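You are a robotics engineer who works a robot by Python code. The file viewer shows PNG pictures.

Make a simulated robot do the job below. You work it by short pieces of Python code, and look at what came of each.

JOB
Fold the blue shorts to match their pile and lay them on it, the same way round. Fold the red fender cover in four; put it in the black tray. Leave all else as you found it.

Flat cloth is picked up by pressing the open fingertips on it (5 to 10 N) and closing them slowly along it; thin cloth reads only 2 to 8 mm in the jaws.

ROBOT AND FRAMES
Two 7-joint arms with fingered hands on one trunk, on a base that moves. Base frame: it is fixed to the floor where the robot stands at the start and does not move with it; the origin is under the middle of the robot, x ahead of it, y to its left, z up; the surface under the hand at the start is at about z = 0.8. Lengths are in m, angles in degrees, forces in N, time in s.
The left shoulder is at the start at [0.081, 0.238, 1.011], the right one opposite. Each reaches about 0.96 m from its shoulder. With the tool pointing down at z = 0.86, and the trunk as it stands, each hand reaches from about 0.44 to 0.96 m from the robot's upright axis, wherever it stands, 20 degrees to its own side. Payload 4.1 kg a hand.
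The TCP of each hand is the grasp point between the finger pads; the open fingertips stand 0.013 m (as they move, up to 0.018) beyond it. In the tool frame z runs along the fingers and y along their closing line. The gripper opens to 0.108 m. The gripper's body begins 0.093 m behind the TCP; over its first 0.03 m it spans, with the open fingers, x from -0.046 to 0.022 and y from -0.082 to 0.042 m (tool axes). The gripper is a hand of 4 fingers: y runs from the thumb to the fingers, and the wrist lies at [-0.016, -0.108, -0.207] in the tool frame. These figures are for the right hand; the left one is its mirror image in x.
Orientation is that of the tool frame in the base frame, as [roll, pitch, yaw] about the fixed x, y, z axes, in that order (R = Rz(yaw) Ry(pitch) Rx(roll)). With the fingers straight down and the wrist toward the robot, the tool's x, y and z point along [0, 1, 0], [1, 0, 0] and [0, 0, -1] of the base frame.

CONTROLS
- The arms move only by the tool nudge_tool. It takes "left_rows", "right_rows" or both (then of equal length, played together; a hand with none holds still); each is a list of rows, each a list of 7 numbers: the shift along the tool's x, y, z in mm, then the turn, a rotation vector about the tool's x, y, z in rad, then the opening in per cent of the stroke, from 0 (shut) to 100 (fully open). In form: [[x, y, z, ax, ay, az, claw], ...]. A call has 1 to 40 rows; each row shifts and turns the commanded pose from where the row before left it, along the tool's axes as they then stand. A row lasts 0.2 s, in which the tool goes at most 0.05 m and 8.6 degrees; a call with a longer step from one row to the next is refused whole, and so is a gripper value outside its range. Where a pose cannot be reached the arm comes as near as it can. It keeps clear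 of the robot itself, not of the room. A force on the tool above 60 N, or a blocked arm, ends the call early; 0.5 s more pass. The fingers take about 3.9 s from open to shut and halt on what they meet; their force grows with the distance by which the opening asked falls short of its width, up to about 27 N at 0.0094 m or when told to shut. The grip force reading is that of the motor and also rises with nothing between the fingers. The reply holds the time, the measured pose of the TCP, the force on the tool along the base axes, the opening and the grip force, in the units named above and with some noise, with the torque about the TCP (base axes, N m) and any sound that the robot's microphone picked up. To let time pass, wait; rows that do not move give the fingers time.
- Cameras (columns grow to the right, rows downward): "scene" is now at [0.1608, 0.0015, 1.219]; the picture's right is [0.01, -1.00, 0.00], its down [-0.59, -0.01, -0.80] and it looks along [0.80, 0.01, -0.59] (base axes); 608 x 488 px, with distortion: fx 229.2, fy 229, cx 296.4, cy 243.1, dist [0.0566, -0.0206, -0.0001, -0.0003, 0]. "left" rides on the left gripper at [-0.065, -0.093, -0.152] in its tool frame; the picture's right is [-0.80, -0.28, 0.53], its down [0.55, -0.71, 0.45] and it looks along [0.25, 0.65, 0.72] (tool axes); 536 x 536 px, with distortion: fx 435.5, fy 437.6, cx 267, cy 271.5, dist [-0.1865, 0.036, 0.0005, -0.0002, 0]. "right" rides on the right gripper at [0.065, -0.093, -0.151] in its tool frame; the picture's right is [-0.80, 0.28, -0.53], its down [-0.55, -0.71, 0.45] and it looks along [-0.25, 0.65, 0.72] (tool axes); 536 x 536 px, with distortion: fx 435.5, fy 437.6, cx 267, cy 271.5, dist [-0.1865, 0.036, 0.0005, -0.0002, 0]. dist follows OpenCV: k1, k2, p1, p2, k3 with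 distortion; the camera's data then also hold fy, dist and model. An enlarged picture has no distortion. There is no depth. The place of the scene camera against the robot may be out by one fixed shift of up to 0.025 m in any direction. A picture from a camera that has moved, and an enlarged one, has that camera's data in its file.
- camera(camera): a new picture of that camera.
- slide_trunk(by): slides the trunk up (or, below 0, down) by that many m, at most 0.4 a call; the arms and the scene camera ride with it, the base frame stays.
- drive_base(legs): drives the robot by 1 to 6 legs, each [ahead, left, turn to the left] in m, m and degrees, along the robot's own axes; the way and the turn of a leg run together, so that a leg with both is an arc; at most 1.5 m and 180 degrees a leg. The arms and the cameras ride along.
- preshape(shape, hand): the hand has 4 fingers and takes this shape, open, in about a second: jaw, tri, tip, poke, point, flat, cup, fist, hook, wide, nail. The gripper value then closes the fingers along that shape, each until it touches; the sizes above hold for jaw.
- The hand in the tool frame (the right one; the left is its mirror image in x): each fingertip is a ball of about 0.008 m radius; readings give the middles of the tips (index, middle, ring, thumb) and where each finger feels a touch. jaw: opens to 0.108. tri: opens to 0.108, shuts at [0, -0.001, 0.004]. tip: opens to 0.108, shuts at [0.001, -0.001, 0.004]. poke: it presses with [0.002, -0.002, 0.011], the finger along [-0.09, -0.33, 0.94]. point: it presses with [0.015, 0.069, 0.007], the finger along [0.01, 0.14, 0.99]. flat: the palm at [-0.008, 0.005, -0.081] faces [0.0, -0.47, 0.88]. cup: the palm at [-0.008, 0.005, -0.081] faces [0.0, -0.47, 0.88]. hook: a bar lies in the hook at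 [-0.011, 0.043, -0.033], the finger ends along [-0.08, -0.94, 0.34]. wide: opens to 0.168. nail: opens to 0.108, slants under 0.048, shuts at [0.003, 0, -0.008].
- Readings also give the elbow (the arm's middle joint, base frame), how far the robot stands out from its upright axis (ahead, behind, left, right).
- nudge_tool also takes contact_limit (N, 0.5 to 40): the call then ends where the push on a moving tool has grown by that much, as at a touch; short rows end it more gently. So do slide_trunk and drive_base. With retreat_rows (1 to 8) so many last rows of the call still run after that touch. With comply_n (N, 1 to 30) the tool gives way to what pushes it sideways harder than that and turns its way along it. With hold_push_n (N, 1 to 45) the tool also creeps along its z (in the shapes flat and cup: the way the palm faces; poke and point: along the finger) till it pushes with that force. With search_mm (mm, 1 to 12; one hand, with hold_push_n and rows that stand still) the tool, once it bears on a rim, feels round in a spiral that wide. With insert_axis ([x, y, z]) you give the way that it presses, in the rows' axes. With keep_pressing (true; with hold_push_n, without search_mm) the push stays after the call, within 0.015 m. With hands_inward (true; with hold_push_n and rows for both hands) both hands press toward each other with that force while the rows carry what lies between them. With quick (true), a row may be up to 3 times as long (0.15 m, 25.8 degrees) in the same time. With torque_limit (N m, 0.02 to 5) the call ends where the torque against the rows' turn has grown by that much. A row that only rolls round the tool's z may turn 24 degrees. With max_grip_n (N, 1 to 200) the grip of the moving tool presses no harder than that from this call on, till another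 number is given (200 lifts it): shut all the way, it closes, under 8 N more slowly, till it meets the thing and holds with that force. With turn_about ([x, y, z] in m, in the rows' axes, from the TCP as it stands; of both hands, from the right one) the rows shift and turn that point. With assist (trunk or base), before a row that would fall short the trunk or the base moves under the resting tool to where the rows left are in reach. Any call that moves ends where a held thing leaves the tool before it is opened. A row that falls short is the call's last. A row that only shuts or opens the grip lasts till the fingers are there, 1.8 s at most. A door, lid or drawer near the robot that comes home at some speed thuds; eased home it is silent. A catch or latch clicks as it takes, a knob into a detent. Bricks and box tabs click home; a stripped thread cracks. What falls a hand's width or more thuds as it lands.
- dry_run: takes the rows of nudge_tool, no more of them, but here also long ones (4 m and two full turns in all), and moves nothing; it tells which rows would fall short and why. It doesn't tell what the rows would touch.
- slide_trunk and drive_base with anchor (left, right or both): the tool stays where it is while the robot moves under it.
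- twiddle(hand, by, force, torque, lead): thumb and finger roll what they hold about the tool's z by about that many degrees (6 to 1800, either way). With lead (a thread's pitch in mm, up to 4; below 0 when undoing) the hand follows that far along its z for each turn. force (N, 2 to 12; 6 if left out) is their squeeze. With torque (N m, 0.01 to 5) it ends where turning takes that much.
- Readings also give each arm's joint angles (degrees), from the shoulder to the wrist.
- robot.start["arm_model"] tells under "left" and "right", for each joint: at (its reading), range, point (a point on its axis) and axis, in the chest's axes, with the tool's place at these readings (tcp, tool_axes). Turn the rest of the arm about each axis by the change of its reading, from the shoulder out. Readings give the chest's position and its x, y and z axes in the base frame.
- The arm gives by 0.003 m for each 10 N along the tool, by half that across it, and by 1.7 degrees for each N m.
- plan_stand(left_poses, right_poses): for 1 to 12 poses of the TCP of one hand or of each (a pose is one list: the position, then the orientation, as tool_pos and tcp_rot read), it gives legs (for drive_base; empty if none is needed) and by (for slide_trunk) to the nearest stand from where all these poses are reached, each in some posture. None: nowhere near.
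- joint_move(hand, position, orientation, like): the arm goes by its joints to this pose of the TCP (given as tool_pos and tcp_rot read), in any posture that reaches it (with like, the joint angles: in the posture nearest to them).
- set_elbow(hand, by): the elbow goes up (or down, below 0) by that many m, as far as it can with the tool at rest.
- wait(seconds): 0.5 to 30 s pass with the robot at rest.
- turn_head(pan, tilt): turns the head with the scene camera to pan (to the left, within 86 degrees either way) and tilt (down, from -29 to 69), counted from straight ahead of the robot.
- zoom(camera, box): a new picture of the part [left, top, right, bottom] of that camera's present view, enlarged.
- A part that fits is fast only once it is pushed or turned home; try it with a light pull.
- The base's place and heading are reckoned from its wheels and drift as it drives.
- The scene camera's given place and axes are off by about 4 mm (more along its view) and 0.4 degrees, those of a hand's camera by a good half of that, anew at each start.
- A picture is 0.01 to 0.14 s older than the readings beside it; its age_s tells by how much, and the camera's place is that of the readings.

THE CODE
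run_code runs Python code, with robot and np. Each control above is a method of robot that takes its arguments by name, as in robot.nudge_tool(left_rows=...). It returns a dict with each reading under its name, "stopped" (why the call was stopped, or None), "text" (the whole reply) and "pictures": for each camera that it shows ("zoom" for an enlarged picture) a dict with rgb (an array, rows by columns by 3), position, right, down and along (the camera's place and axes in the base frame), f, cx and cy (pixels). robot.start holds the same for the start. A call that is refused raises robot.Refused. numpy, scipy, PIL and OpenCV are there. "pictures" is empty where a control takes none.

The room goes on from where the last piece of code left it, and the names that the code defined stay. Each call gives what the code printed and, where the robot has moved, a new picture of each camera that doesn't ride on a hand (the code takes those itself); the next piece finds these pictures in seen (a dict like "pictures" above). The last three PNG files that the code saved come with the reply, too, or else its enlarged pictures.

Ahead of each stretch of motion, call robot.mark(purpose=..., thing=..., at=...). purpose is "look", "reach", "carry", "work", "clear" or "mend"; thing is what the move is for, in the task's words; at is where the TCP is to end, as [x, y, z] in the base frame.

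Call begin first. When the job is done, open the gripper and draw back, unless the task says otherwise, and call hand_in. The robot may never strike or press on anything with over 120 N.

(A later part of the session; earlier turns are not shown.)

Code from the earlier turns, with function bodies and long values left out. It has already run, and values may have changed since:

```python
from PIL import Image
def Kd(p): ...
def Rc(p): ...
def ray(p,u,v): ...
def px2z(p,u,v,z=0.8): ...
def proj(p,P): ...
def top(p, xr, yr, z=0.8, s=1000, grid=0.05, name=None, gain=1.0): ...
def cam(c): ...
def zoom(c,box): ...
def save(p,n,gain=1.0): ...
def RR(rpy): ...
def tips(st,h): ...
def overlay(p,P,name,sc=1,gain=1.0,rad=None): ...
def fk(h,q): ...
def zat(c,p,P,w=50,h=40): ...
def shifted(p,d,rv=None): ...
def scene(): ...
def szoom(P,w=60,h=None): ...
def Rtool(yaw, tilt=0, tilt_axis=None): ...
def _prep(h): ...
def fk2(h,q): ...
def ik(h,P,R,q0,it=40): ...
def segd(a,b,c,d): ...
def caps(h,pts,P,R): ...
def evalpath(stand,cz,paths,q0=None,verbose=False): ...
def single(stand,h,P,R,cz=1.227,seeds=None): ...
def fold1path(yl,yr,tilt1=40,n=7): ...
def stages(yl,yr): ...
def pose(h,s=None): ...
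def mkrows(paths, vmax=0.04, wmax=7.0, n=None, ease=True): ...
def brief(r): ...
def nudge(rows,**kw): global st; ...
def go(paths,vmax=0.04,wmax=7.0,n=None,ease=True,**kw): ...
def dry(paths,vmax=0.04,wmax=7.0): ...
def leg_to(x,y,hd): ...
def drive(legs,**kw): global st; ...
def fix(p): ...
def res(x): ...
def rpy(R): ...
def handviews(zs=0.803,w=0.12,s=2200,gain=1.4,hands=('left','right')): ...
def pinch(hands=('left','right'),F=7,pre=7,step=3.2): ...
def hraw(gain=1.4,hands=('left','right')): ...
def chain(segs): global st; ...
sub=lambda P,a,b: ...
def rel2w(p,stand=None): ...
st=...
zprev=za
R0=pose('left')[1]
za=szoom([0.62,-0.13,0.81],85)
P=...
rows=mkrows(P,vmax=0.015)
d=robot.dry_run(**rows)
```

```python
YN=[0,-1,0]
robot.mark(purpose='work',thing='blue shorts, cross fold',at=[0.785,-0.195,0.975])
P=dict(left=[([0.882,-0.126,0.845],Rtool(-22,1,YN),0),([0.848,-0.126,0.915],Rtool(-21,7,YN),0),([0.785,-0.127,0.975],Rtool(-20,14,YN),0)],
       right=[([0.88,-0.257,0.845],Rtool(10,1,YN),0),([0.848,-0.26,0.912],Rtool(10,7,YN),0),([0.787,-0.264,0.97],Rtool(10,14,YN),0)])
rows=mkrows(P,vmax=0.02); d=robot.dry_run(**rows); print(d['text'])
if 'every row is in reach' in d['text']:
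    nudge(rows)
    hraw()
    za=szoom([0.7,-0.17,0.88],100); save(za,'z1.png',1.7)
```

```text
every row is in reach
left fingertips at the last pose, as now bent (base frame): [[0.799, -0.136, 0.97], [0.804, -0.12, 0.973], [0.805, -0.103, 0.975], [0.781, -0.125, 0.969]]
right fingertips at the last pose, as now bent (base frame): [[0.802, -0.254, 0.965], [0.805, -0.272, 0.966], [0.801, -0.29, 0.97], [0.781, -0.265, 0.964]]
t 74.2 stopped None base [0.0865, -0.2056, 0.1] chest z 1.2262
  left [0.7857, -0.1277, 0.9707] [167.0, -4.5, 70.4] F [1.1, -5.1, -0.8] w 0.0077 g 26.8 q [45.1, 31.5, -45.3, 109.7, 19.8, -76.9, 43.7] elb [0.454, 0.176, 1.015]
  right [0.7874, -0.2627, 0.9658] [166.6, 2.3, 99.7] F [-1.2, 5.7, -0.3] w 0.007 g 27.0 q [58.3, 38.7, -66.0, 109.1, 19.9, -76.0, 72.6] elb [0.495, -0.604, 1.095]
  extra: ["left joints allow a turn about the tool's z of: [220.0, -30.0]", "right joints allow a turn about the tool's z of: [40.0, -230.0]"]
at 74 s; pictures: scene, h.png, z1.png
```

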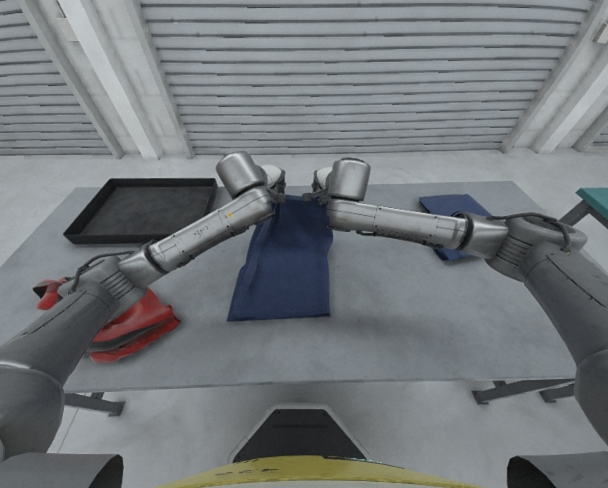

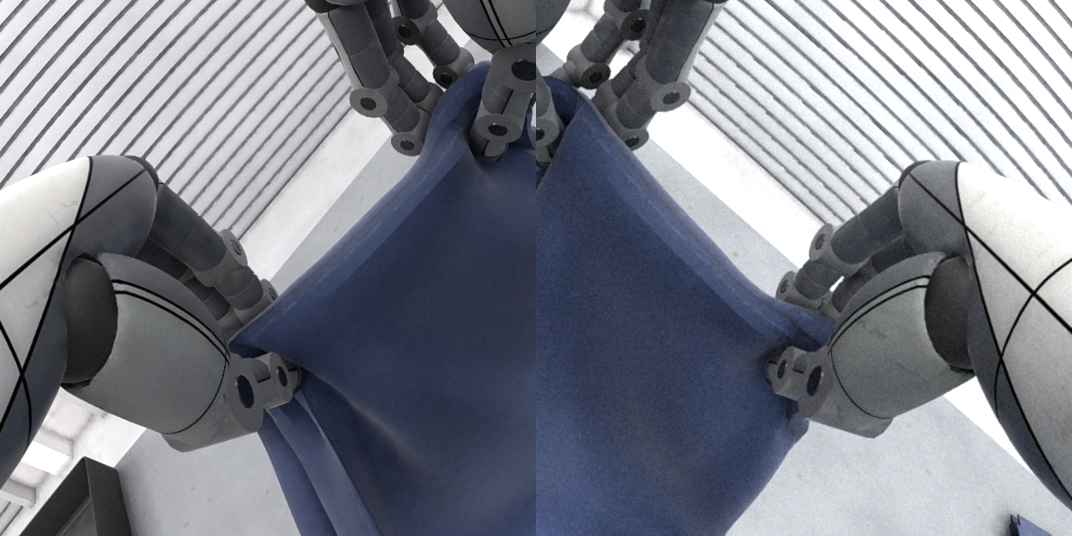

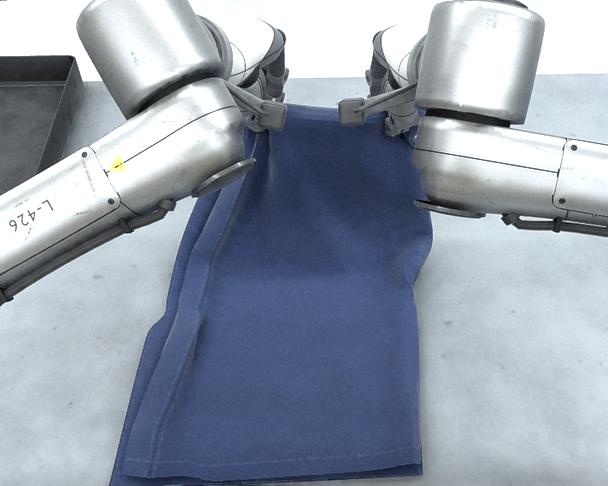

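```python
robot.mark(purpose='work',thing='blue shorts, cross fold',at=[0.605,-0.203,0.97])
b=st['robot x, y, heading']
drive([leg_to(b[0]-0.18,b[1]-0.008,b[2])])
hraw()
za=szoom([0.6,-0.17,0.85],80); save(za,'z1.png',1.7)
s5=scene(); top(s5,(0.3,1.1),(-0.75,0.15),z=0.803,s=1000,grid=0.05,name='t.png',gain=1.3);
```

```text
t 76.4 stopped None base [-0.0956, -0.2166, 0.0] chest z 1.2262
  left [0.6053, -0.1346, 0.971] [167.1, -4.5, 70.5] F [0.2, -6.8, -0.2] w 0.0077 g 26.7 q [45.2, 31.5, -45.3, 109.6, 19.9, -76.9, 43.7] elb [0.273, 0.168, 1.015]
  right [0.607, -0.2698, 0.9658] [166.7, 2.3, 99.7] F [-0.6, 5.8, 0.9] w 0.007 g 26.8 q [58.3, 38.7, -66.0, 109.1, 20.0, -76.0, 72.5] elb [0.315, -0.611, 1.096]
at 77 s; pictures: scene, h.png, z1.png, t.png
```

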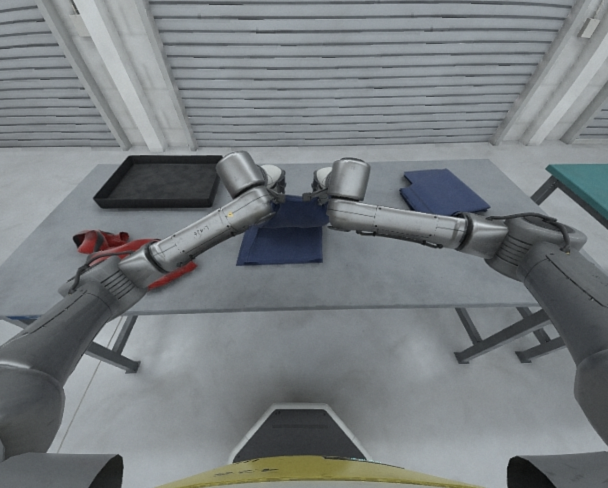

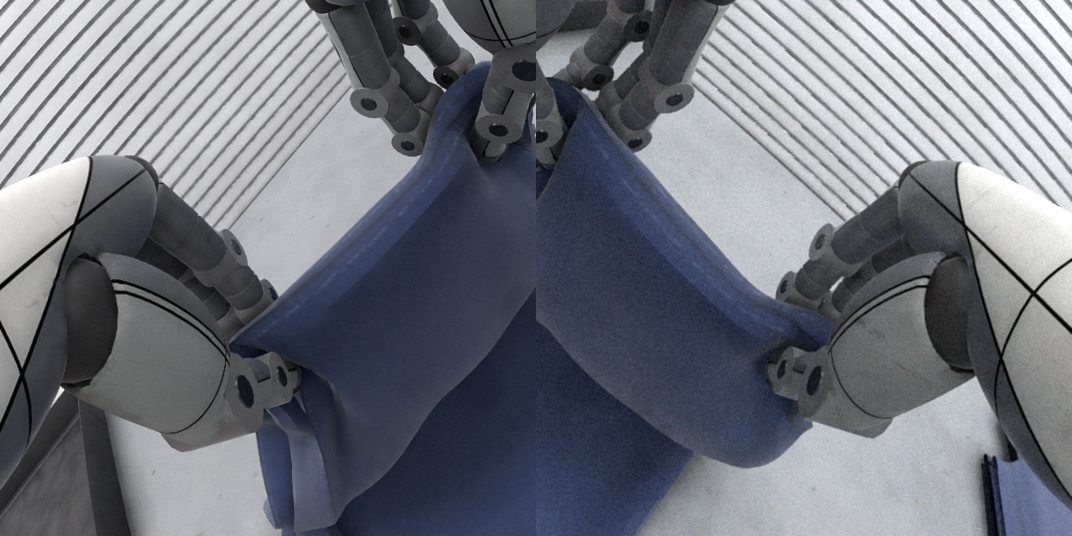

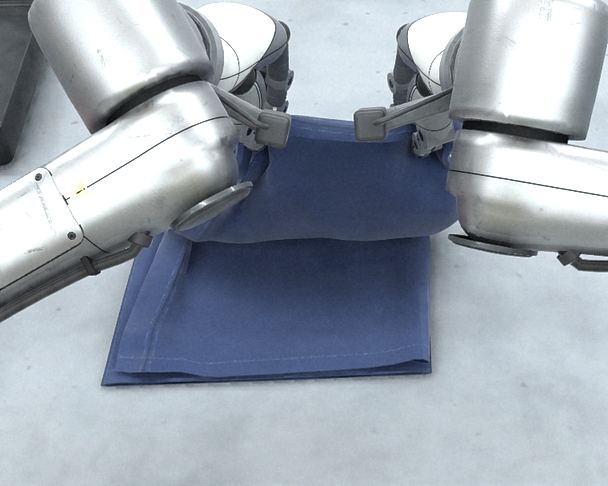

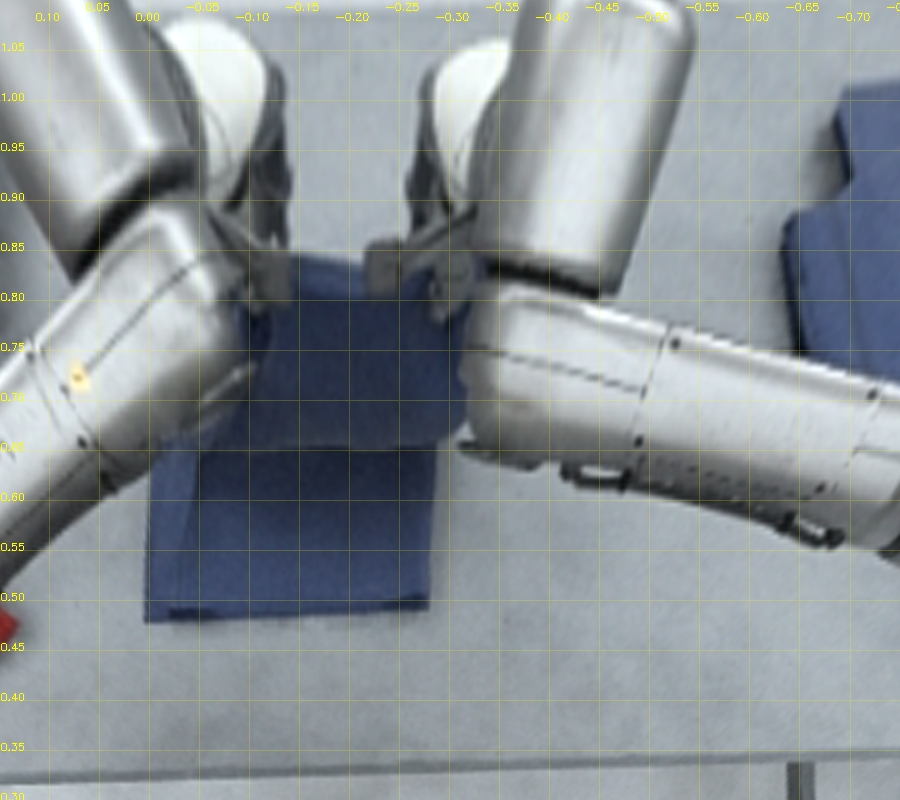

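```python
robot.mark(purpose='work',thing='blue shorts, cross fold',at=[0.487,-0.21,0.842])
P=dict(left=[([0.53,-0.144,0.92],Rtool(-20,26,YN),0),([0.482,-0.147,0.846],Rtool(-20,38,YN),0)],
       right=[([0.538,-0.272,0.917],Rtool(10,26,YN),0),([0.492,-0.275,0.846],Rtool(10,38,YN),0)])
rows=mkrows(P,vmax=0.02,wmax=4); d=robot.dry_run(**rows); print(d['text'])
if 'every row is in reach' in d['text']:
    nudge(rows)
    hraw()
    za=szoom([0.55,-0.17,0.81],80); save(za,'z1.png',1.7)
    s5=scene(); top(s5,(0.3,1.1),(-0.75,0.15),z=0.815,s=1000,grid=0.05,name='t.png',gain=1.3);
```

```text
every row is in reach
left fingertips at the last pose, as now bent (base frame): [[0.494, -0.157, 0.848], [0.498, -0.142, 0.853], [0.496, -0.124, 0.855], [0.478, -0.147, 0.841]]
right fingertips at the last pose, as now bent (base frame): [[0.504, -0.262, 0.85], [0.507, -0.282, 0.852], [0.501, -0.301, 0.853], [0.488, -0.275, 0.841]]
t 80.2 stopped None base [-0.0956, -0.2166, 0.0] chest z 1.2265
  left [0.4817, -0.1475, 0.8463] [143.8, -12.1, 74.0] F [0.7, 0.0, 1.5] w 0.0074 g 27.3 q [15.4, 28.8, -57.2, 111.7, -38.9, -55.0, 60.5] elb [0.098, 0.182, 0.896]
  right [0.4915, -0.2752, 0.8461] [142.4, 6.1, 98.0] F [-0.4, 0.6, 1.7] w 0.0067 g 27.2 q [35.2, 37.0, -80.8, 110.2, -37.2, -74.6, 91.8] elb [0.208, -0.636, 0.973]
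  extra: ["left joints allow a turn about the tool's z of: [140.0, -40.0]", "right joints allow a turn about the tool's z of: [40.0, -140.0]"]
at 80 s; pictures: scene, h.png, z1.png, t.png
```

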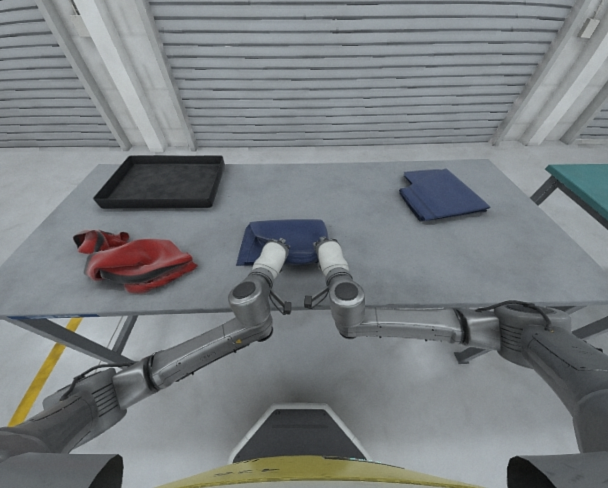

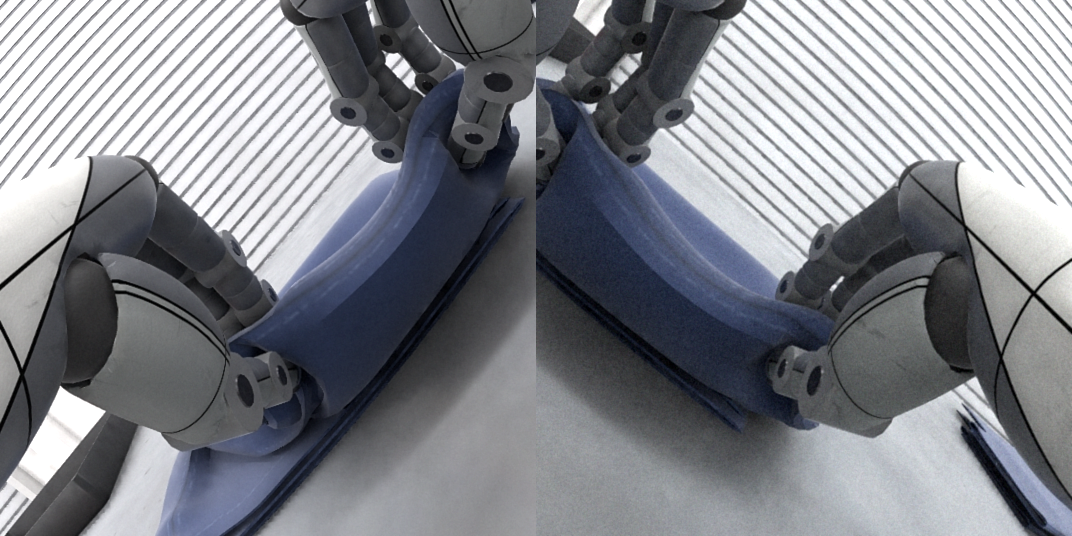

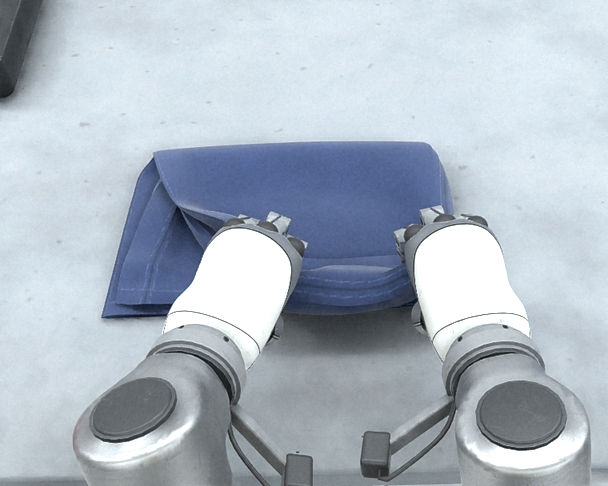

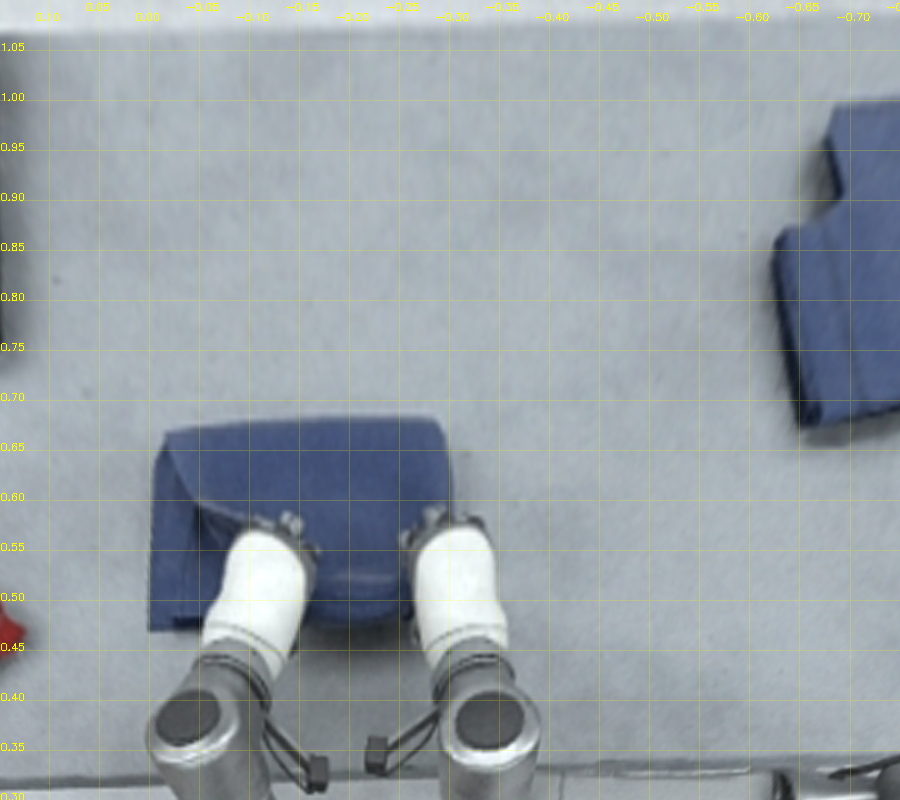

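```python
robot.mark(purpose='clear',thing='blue shorts',at=[0.385,-0.21,0.85])
P=dict(left=[([0.474,-0.146,0.846],Rtool(-20,38,YN),45),([0.38,-0.14,0.846],Rtool(-18,15,YN),62)],
       right=[([0.484,-0.277,0.846],Rtool(10,38,YN),45),([0.385,-0.285,0.846],Rtool(10,15,YN),62)])
rows=chain([(sub(P,0,1),dict(n=9,ease=False)),(sub(P,1,2),dict(n=7))])
d=robot.dry_run(**rows); print(d['text'])
if 'every row is in reach' in d['text']:
    nudge(rows)
    hraw()
    za=szoom([0.55,-0.17,0.81],70); save(za,'z1.png',1.7)
    s5=scene(); top(s5,(0.3,1.1),(-0.75,0.15),z=0.815,s=1000,grid=0.05,name='t.png',gain=1.3);
```

```text
every row is in reach
left fingertips at the last pose, as now bent (base frame): [[0.394, -0.15, 0.843], [0.397, -0.134, 0.845], [0.396, -0.116, 0.849], [0.376, -0.14, 0.843]]
right fingertips at the last pose, as now bent (base frame): [[0.398, -0.272, 0.844], [0.403, -0.292, 0.844], [0.396, -0.311, 0.849], [0.38, -0.284, 0.843]]
t 86.4 stopped None base [-0.0956, -0.2166, 0.0] chest z 1.2266
  left [0.3795, -0.1399, 0.8452] [165.6, -4.6, 72.4] F [1.2, 0.4, 0.7] w 0.0669 g 0.0 q [14.0, 29.8, -59.3, 131.3, -15.4, -80.6, 50.6] elb [0.088, 0.188, 0.895]
  right [0.3848, -0.2854, 0.8461] [165.0, 2.6, 99.4] F [-0.4, 0.1, 1.5] w 0.0666 g 0.2 q [32.5, 39.1, -79.5, 131.2, -14.4, -89.5, 81.6] elb [0.192, -0.65, 0.971]
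  extra: ["left joints allow a turn about the tool's z of: [290.0, -30.0]", "right joints allow a turn about the tool's z of: [40.0, -120.0]"]
at 86 s; pictures: scene, h.png, z1.png, t.png
```

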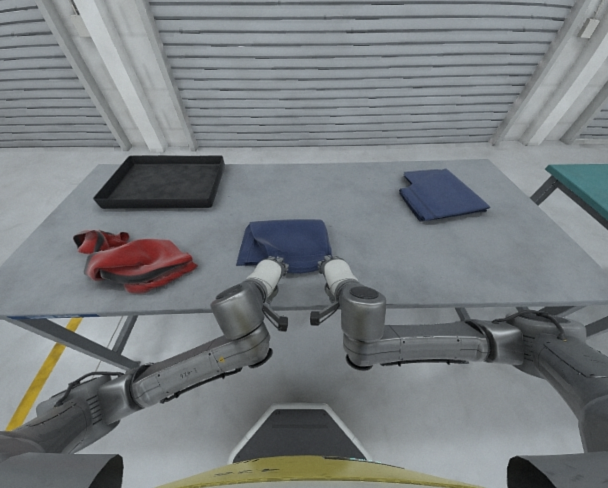

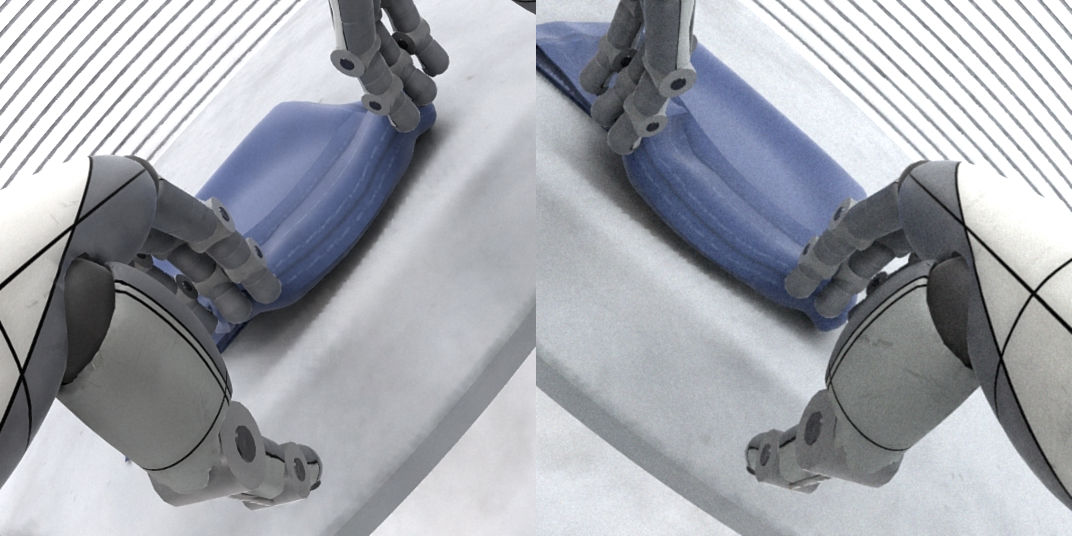

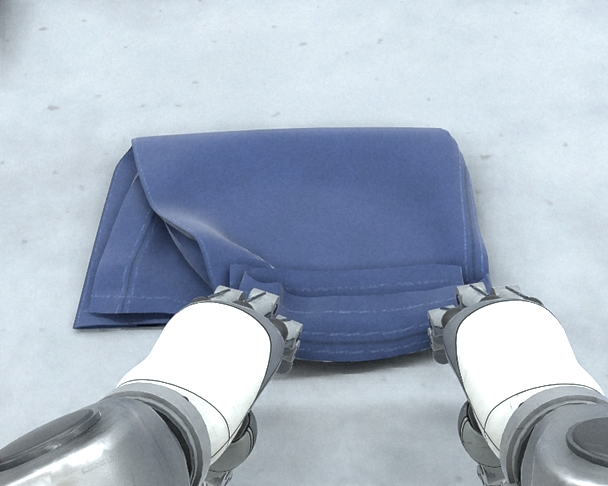

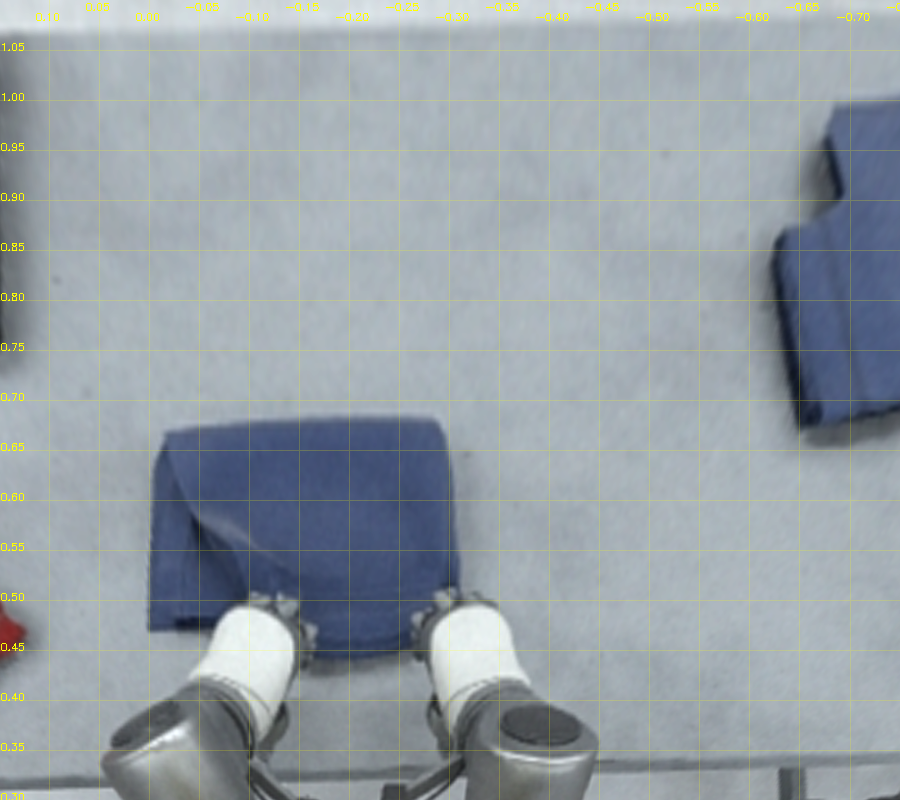

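```python
robot.mark(purpose='mend',thing='blue shorts, turned-back waistband',at=[0.49,-0.21,0.9])
P=dict(left=[([0.40,-0.13,0.885],Rtool(-18,8,YN),62),([0.47,-0.125,0.905],Rtool(-18),62)],
       right=[([0.405,-0.293,0.885],Rtool(12,8,YN),62),([0.47,-0.295,0.905],Rtool(14),62)])
go(P,vmax=0.03)
handviews(zs=0.82)
za=szoom([0.55,-0.17,0.81],55); save(za,'z1.png',1.7)
```

```text
rows 6
t 88.8 stopped None base [-0.0956, -0.2166, 0.0] chest z 1.2264
  left [0.4708, -0.1248, 0.9045] [179.8, 0.1, 72.1] F [-0.8, 1.3, 0.4] w 0.0675 g 0.2 q [30.9, 28.2, -42.7, 125.0, 19.6, -93.5, 44.9] elb [0.201, 0.168, 0.944]
  right [0.4711, -0.2944, 0.9039] [-179.6, 0.1, 104.1] F [-1.4, -0.5, 0.5] w 0.0666 g 0.0 q [47.1, 43.2, -64.4, 126.6, 26.2, -84.7, 71.3] elb [0.264, -0.654, 1.052]
  extra: ["left joints allow a turn about the tool's z of: [240.0, -30.0]", "right joints allow a turn about the tool's z of: [40.0, -250.0]"]
at 89 s; pictures: scene, h.png, ht.png, z1.png
```

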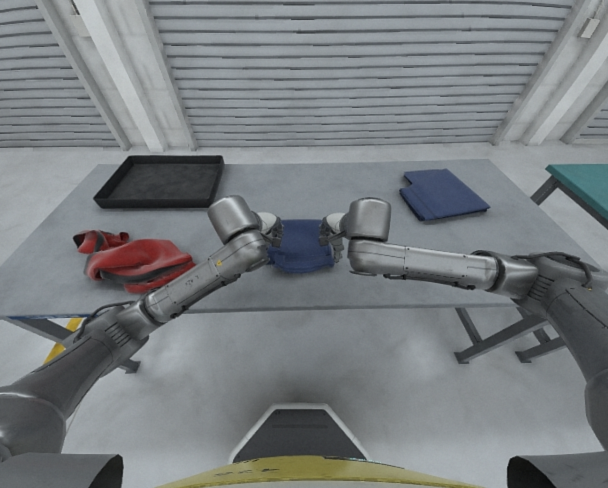

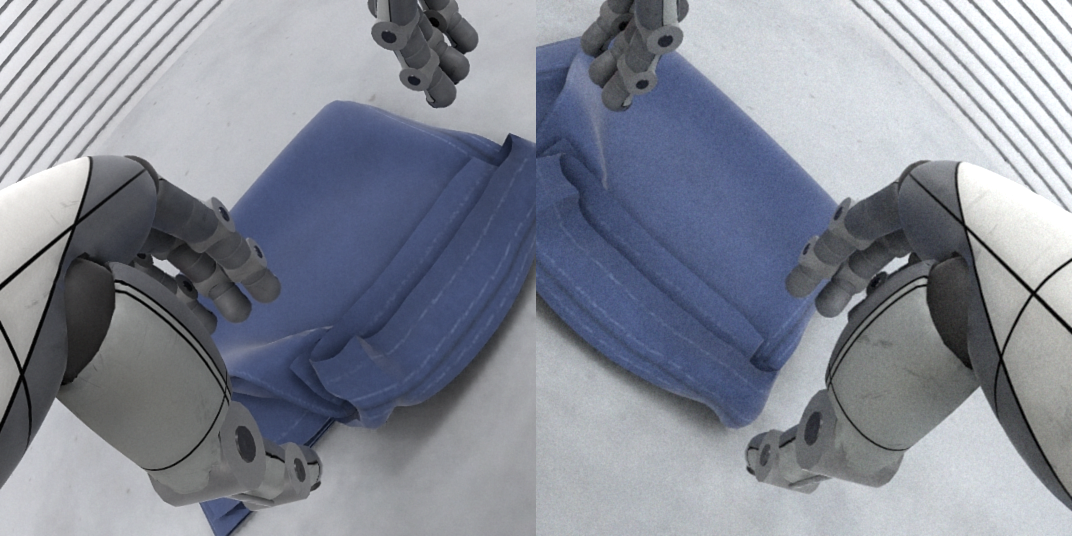

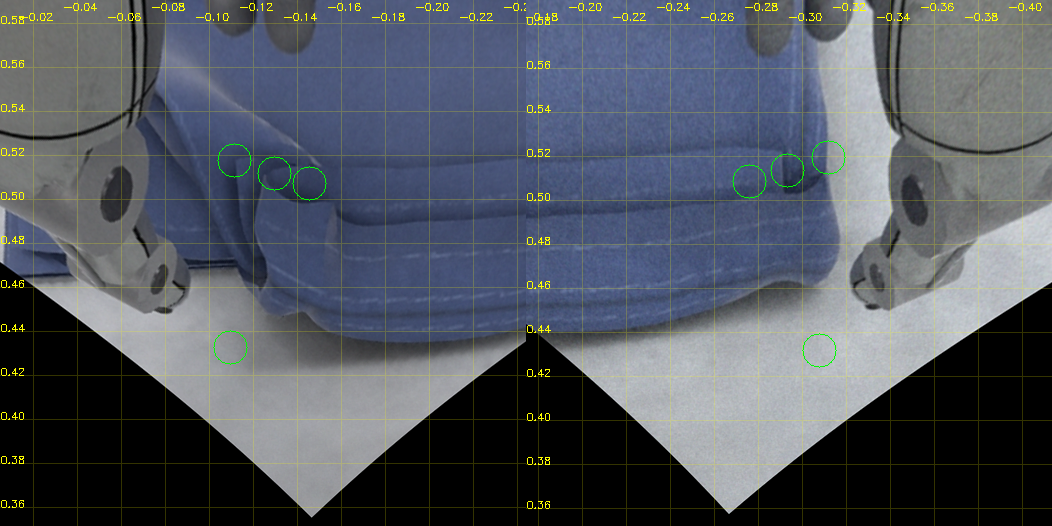

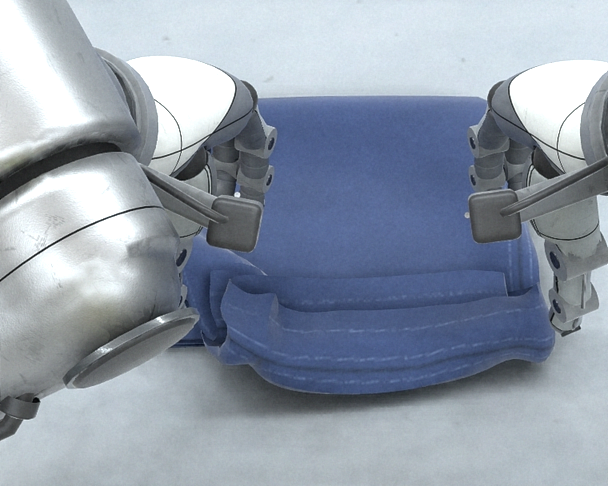

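```python
def tri(*ob):
    A=np.zeros((3,3)); b=np.zeros(3)
    for p,u,v in ob:
        d=ray(p,u,v); M=np.eye(3)-np.outer(d,d); A+=M; b+=M@np.array(p['position'])
    P=np.linalg.solve(A,b)
    return P.round(4),[round(float(np.linalg.norm(proj(p,P)[0]-[u,v])),1) for p,u,v in ob]
zl=zoom('left',[256,100,536,380]); zr=zoom('right',[0,130,280,410])
Image.fromarray(np.clip(np.hstack([zl['rgb'],zr['rgb']])*1.8,0,255).astype(np.uint8)).save('hz.png')
```

```text
at 89 s; pictures: hz.png
```

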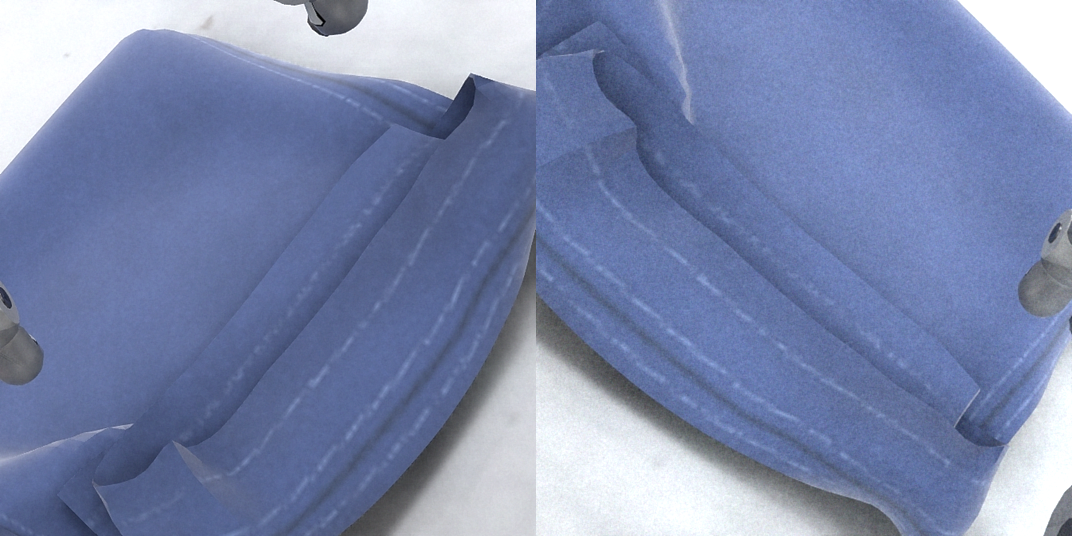

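```python
for n,a,b in [('front right corner',(389,126),(979-536,390)),('top right corner',(470,74),(1004-536,444)),('top left corner',(95,482),(603-536,51)),('top wrinkle',(173,442),(636-536,128)),('crease tip',(133,425),(693-536,124)),('front left',(58,492),(600-536,22))]:
    print(n,tri((zl,*a),(zr,*b)))
```

```text
front right corner (array([ 0.5123, -0.2884,  0.8335]), [0.8, 0.7])
top right corner (array([ 0.4908, -0.3023,  0.8532]), [2.8, 2.6])
top left corner (array([ 0.4966, -0.129 ,  0.844 ]), [5.2, 5.5])
top wrinkle (array([ 0.4841, -0.1564,  0.8464]), [5.3, 5.5])
crease tip (array([ 0.5181, -0.1506,  0.8169]), [3.9, 4.0])
front left (array([ 0.5075, -0.1163,  0.8387]), [3.4, 3.6])
at 89 s; pictures: none, as the robot has not moved
```

```python
robot.mark(purpose='mend',thing='blue shorts, turned-back waistband',at=[0.33,-0.207,0.838])
def both(x,z,c,yl=-0.136,yr=-0.278,al=-16,ar=12): return ([x,yl,z],Rtool(al),c),([x,yr,z],Rtool(ar),c)
def mk(*w): return dict(left=[a for a,b in w],right=[b for a,b in w])
P1=mk(both(0.487,0.87,100),both(0.485,0.825,100))
P2=mk(both(0.435,0.825,100),both(0.395,0.846,100),both(0.355,0.847,100),both(0.33,0.834,100))
rows=chain([(sub(P1,0,1),dict(n=7,ease=False)),(sub(P1,1,2),dict(n=3,ease=False)),(P2,dict(vmax=0.016))])
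d=robot.dry_run(**rows); print(d['text'])
if 'every row is in reach' in d['text']:
    nudge(rows)
    hraw()
    za=szoom([0.52,-0.17,0.81],62); save(za,'z1.png',1.7)
```

```text
every row is in reach
left fingertips at the last pose, as now bent (base frame): [[0.367, -0.155, 0.83], [0.372, -0.138, 0.83], [0.377, -0.121, 0.834], [0.292, -0.121, 0.832]]
right fingertips at the last pose, as now bent (base frame): [[0.368, -0.261, 0.83], [0.372, -0.28, 0.83], [0.377, -0.297, 0.834], [0.29, -0.291, 0.831]]
t 94.1 stopped None base [-0.0956, -0.2166, 0.0] chest z 1.2258
  left [0.3292, -0.1361, 0.8342] [-179.8, 0.1, 74.2] F [0.3, 0.1, 0.5] w 0.1043 g 0.1 q [13.8, 27.6, -57.1, 136.6, -1.9, -94.8, 51.2] elb [0.088, 0.176, 0.889]
  right [0.3302, -0.2787, 0.8336] [179.6, -0.3, 102.2] F [-0.6, -0.7, 1.6] w 0.105 g 0.1 q [32.6, 38.6, -77.7, 137.3, 1.9, -94.4, 80.1] elb [0.193, -0.648, 0.969]
  extra: ["left joints allow a turn about the tool's z of: [320.0, -30.0]", "right joints allow a turn about the tool's z of: [20.0, -90.0]"]
at 94 s; pictures: scene, h.png, z1.png
```

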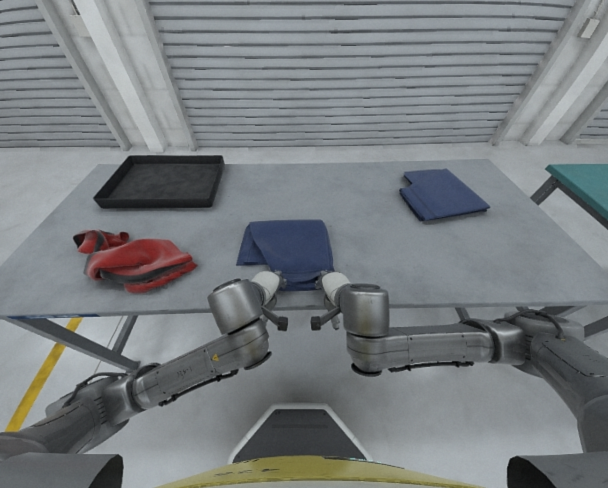

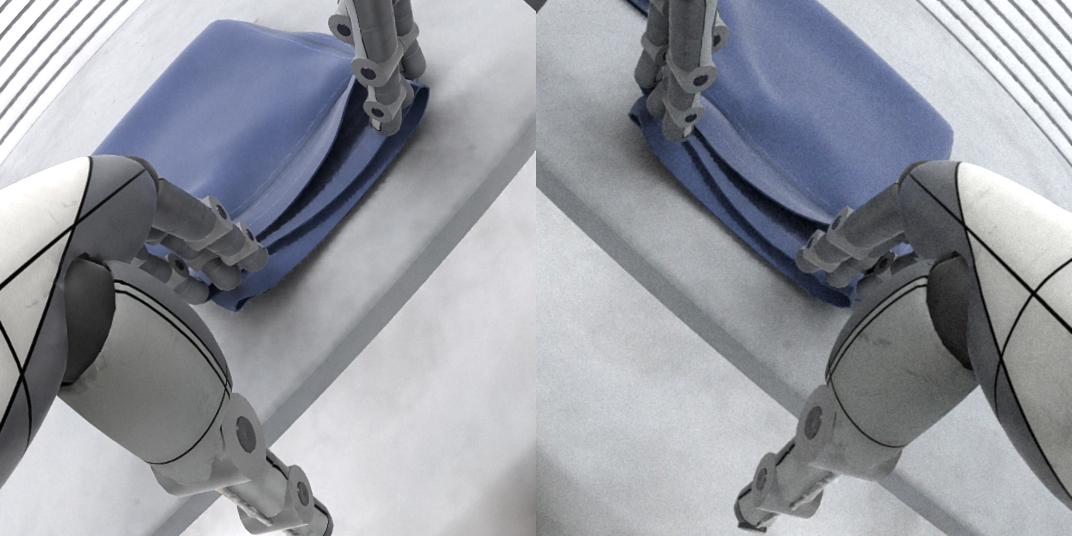

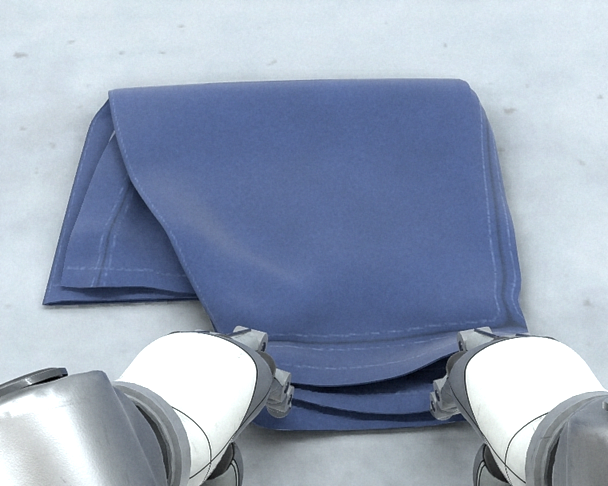

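```python
robot.mark(purpose='reach',thing='blue shorts, folded edge',at=[0.64,-0.172,0.885])
P=dict(left=[([0.318,-0.134,0.87],Rtool(-16),95),([0.42,-0.115,0.915],Rtool(-13),80),([0.635,-0.085,0.89],Rtool(-8),56)],
       right=[([0.318,-0.279,0.87],Rtool(12),95),([0.42,-0.275,0.915],Rtool(12),80),([0.642,-0.26,0.89],Rtool(11),56)])
rows=mkrows(P,vmax=0.035); d=robot.dry_run(**rows); print(d['text'])
if 'every row is in reach' in d['text']:
    nudge(rows)
    handviews(zs=0.815)
    za=szoom([0.52,-0.17,0.81],62); save(za,'z1.png',1.7)
Fc=np.array([0.737,-0.937]); eu=np.array([0.98,0.195]); ev=np.array([-0.195,0.98])
def pp(u,v,z): return np.r_[Fc+u*eu+v*ev,z]
path=dict(left=[(pp(.21,.3,1.1),Rtool(-88)),(pp(.21,.15,0.99),Rtool(-88)),(pp(.21,.04,0.85),Rtool(-88)),(pp(.21,-.03,0.88),Rtool(-88))],
          right=[(pp(.035,.3,1.1),Rtool(-69)),(pp(.035,.15,0.99),Rtool(-69)),(pp(.035,.04,0.85),Rtool(-69)),(pp(.035,-.03,0.88),Rtool(-69))])
qn={h:np.radians(st[h+'_joint angles']) for h in('left','right')}
out=[]
for cz in(1.15,1.227):
 for x in(0.1,0.13):
  for y in(-0.5,-0.55,-0.6,-0.65,-0.7,-0.75):
   for hd in(-20,-30,-40,-50,-60):
    w=evalpath((x,y,hd),cz,path,qn); out.append([round(float(v),3) for v in (w['err'],cz,x,y,hd,w['lim'],w['aa'],w['body'])])
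out.sort(key=lambda a:(a[0],a[5]))
for o in out[:25]: print(o)
```

```text
every row is in reach
left fingertips at the last pose, as now bent (base frame): [[0.695, -0.103, 0.888], [0.698, -0.085, 0.887], [0.702, -0.066, 0.89], [0.576, -0.07, 0.889]]
right fingertips at the last pose, as now bent (base frame): [[0.698, -0.24, 0.885], [0.704, -0.258, 0.886], [0.708, -0.276, 0.89], [0.583, -0.278, 0.888]]
t 97.5 stopped None base [-0.0956, -0.2166, 0.0] chest z 1.2261
  left [0.6355, -0.0851, 0.8907] [-179.8, -0.3, 81.7] F [-0.7, -0.8, -0.4] w 0.0595 g 0.1 q [42.3, 23.9, -36.2, 93.2, 22.4, -81.1, 39.2] elb [0.266, 0.129, 0.985]
  right [0.6416, -0.2595, 0.8895] [-179.9, 0.2, 100.9] F [-1.6, -0.4, 1.2] w 0.0592 g 0.1 q [56.7, 29.5, -60.7, 90.1, 32.1, -71.6, 58.8] elb [0.322, -0.559, 1.064]
  extra: ["left joints allow a turn about the tool's z of: [110.0, -40.0]", "right joints allow a turn about the tool's z of: [40.0, -100.0]"]
[0.0, 1.15, 0.13, -0.65, -30.0, 0.862, 0.017, 0.15]
[0.0, 1.15, 0.13, -0.6, -40.0, 0.885, 0.017, 0.132]
[0.0, 1.227, 0.13, -0.6, -40.0, 0.914, 0.017, 0.139]
[0.0, 1.15, 0.13, -0.75, -20.0, 0.915, 0.014, 0.129]
[0.0, 1.15, 0.13, -0.55, -50.0, 0.944, 0.017, 0.111]
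[0.0, 1.15, 0.13, -0.7, -30.0, 0.947, 0.017, 0.112]
[0.0, 1.227, 0.13, -0.7, -30.0, 0.967, 0.017, 0.121]
[0.0, 1.15, 0.13, -0.65, -40.0, 0.987, 0.017, 0.094]
[0.001, 1.15, 0.13, -0.55, -40.0, 0.833, 0.017, 0.163]
[0.002, 1.15, 0.1, -0.6, -40.0, 0.97, 0.017, 0.111]
[0.004, 1.227, 0.13, -0.65, -30.0, 0.863, 0.017, 0.157]
[0.004, 1.227, 0.13, -0.75, -20.0, 0.925, 0.013, 0.139]
[0.007, 1.15, 0.13, -0.5, -50.0, 0.959, 0.017, 0.142]
[0.012, 1.15, 0.13, -0.7, -20.0, 0.875, 0.009, 0.166]
[0.017, 1.15, 0.13, -0.6, -30.0, 0.841, 0.017, 0.18]
[0.018, 1.227, 0.13, -0.55, -40.0, 0.834, 0.017, 0.17]
[0.02, 1.227, 0.1, -0.6, -40.0, 0.984, 0.017, 0.121]
[0.023, 1.15, 0.1, -0.65, -30.0, 0.901, 0.009, 0.137]
[0.024, 1.227, 0.13, -0.7, -20.0, 0.857, 0.015, 0.173]
[0.032, 1.227, 0.13, -0.65, -40.0, 0.987, 0.017, 0.108]
[0.035, 1.15, 0.1, -0.55, -40.0, 0.9, 0.014, 0.149]
[0.035, 1.227, 0.1, -0.75, -20.0, 0.987, 0.003, 0.127]
[0.037, 1.227, 0.13, -0.5, -50.0, 0.987, 0.017, 0.148]
[0.038, 1.15, 0.13, -0.5, -40.0, 0.883, 0.017, 0.191]
[0.038, 1.227, 0.1, -0.65, -30.0, 0.917, 0.017, 0.147]
at 97 s; pictures: scene, h.png, ht.png, z1.png
```

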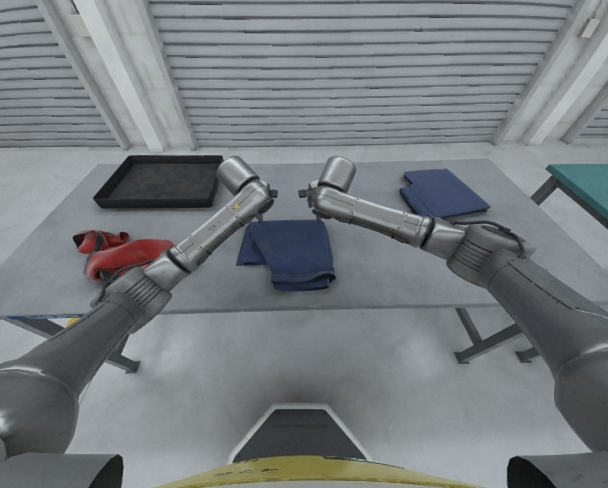

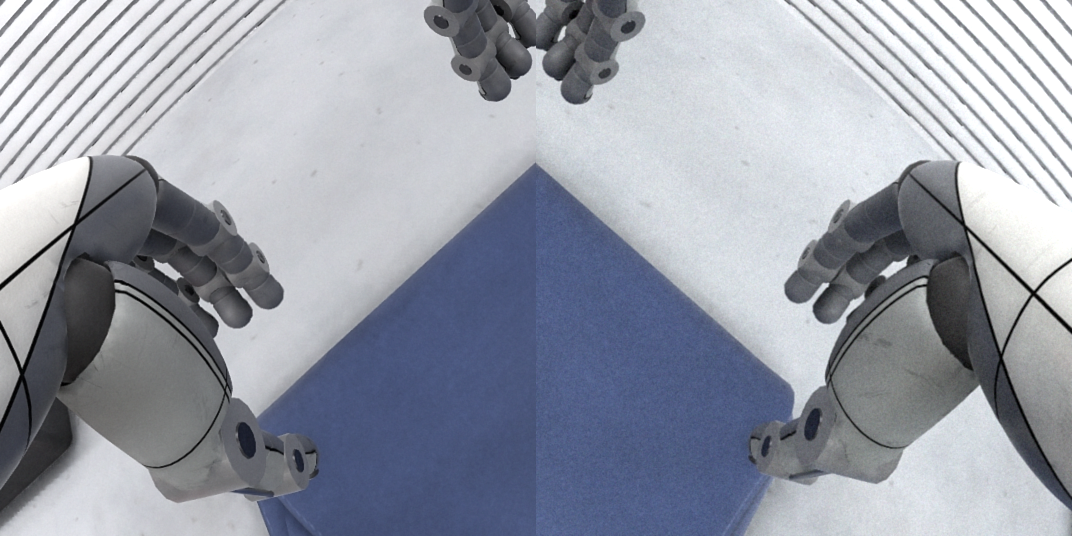

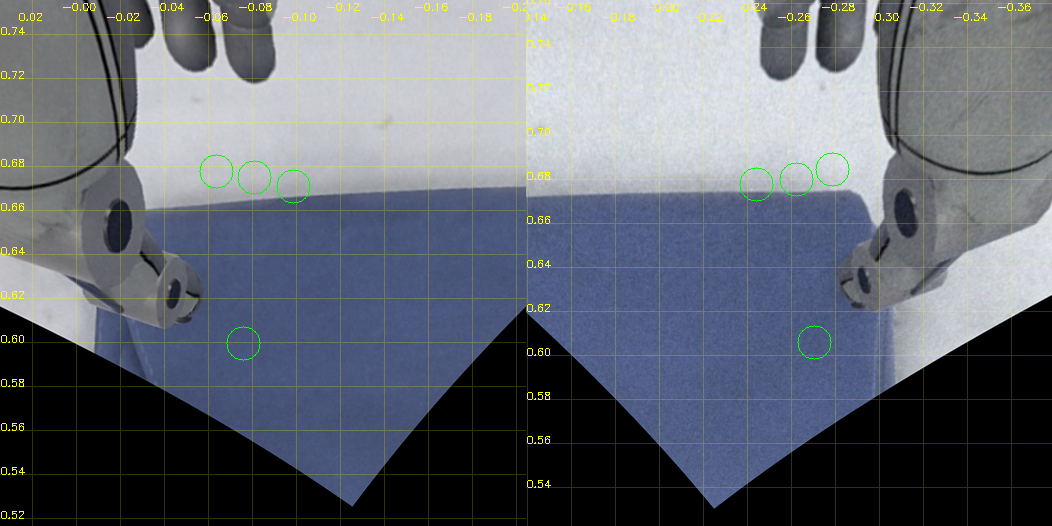

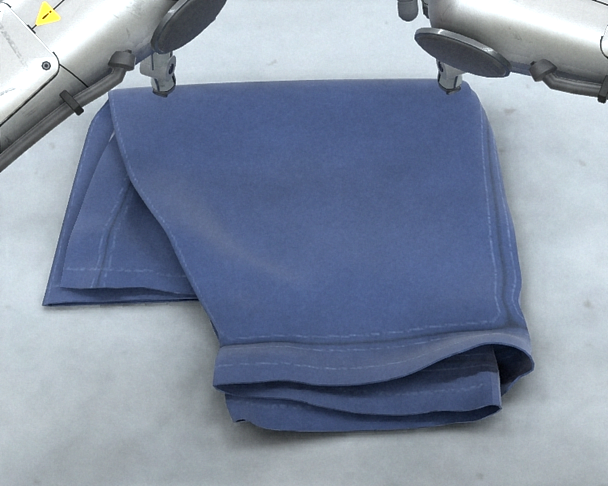

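```python
def camat(h,P,R):
    p=cam(h); P0,R0=pose(h); q=dict(p)
    q['position']=np.array(P)+R@R0.T@(np.array(p['position'])-P0)
    for k in('right','down','along'): q[k]=R@R0.T@np.array(p[k])
    return q
q=camat('right',[0.489,-0.4355,1.0418],RR([-160.2,-0.5,-180.0]))
for uv in[(66,119),(63,5),(0,135)]:
    d=ray(q,*uv); o=q['position']; a=np.array([0.0731,-0.1811])-o[:2]; dh=d[:2]/np.linalg.norm(d[:2])
    t=a@dh; print(uv,'offset from axis',round(float(dh[0]*a[1]-dh[1]*a[0]),3),'dir',dh.round(2),'z there',round(o[2]+d[2]*t/np.linalg.norm(d[:2]),2))
q=camat('right',[0.4923,-0.5937,0.852],RR([179.9,-0.2,-180.0]))
for uv in[(47,130),(76,3)]:
    d=ray(q,*uv); o=q['position']; a=np.array([0.0731,-0.1811])-o[:2]; dh=d[:2]/np.linalg.norm(d[:2])
    t=a@dh; print(uv,'offset from axis',round(float(dh[0]*a[1]-dh[1]*a[0]),3),'dir',dh.round(2),'z there',round(o[2]+d[2]*t/np.linalg.norm(d[:2]),2))
s5=scene(); top(s5,(0.3,1.1),(-1.15,0.15),z=0.802,s=900,grid=0.05,name='t.png',gain=1.3);
```

```text
(66, 119) offset from axis 0.094 dir [-0.62  0.78] z there 0.42
(63, 5) offset from axis 0.089 dir [-0.63  0.77] z there 0.73
(0, 135) offset from axis -0.035 dir [-0.82  0.58] z there 0.38
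(47, 130) offset from axis 0.085 dir [-0.46  0.89] z there 0.38
(76, 3) offset from axis 0.075 dir [-0.47  0.88] z there 0.64
at 97 s; pictures: t.png
```

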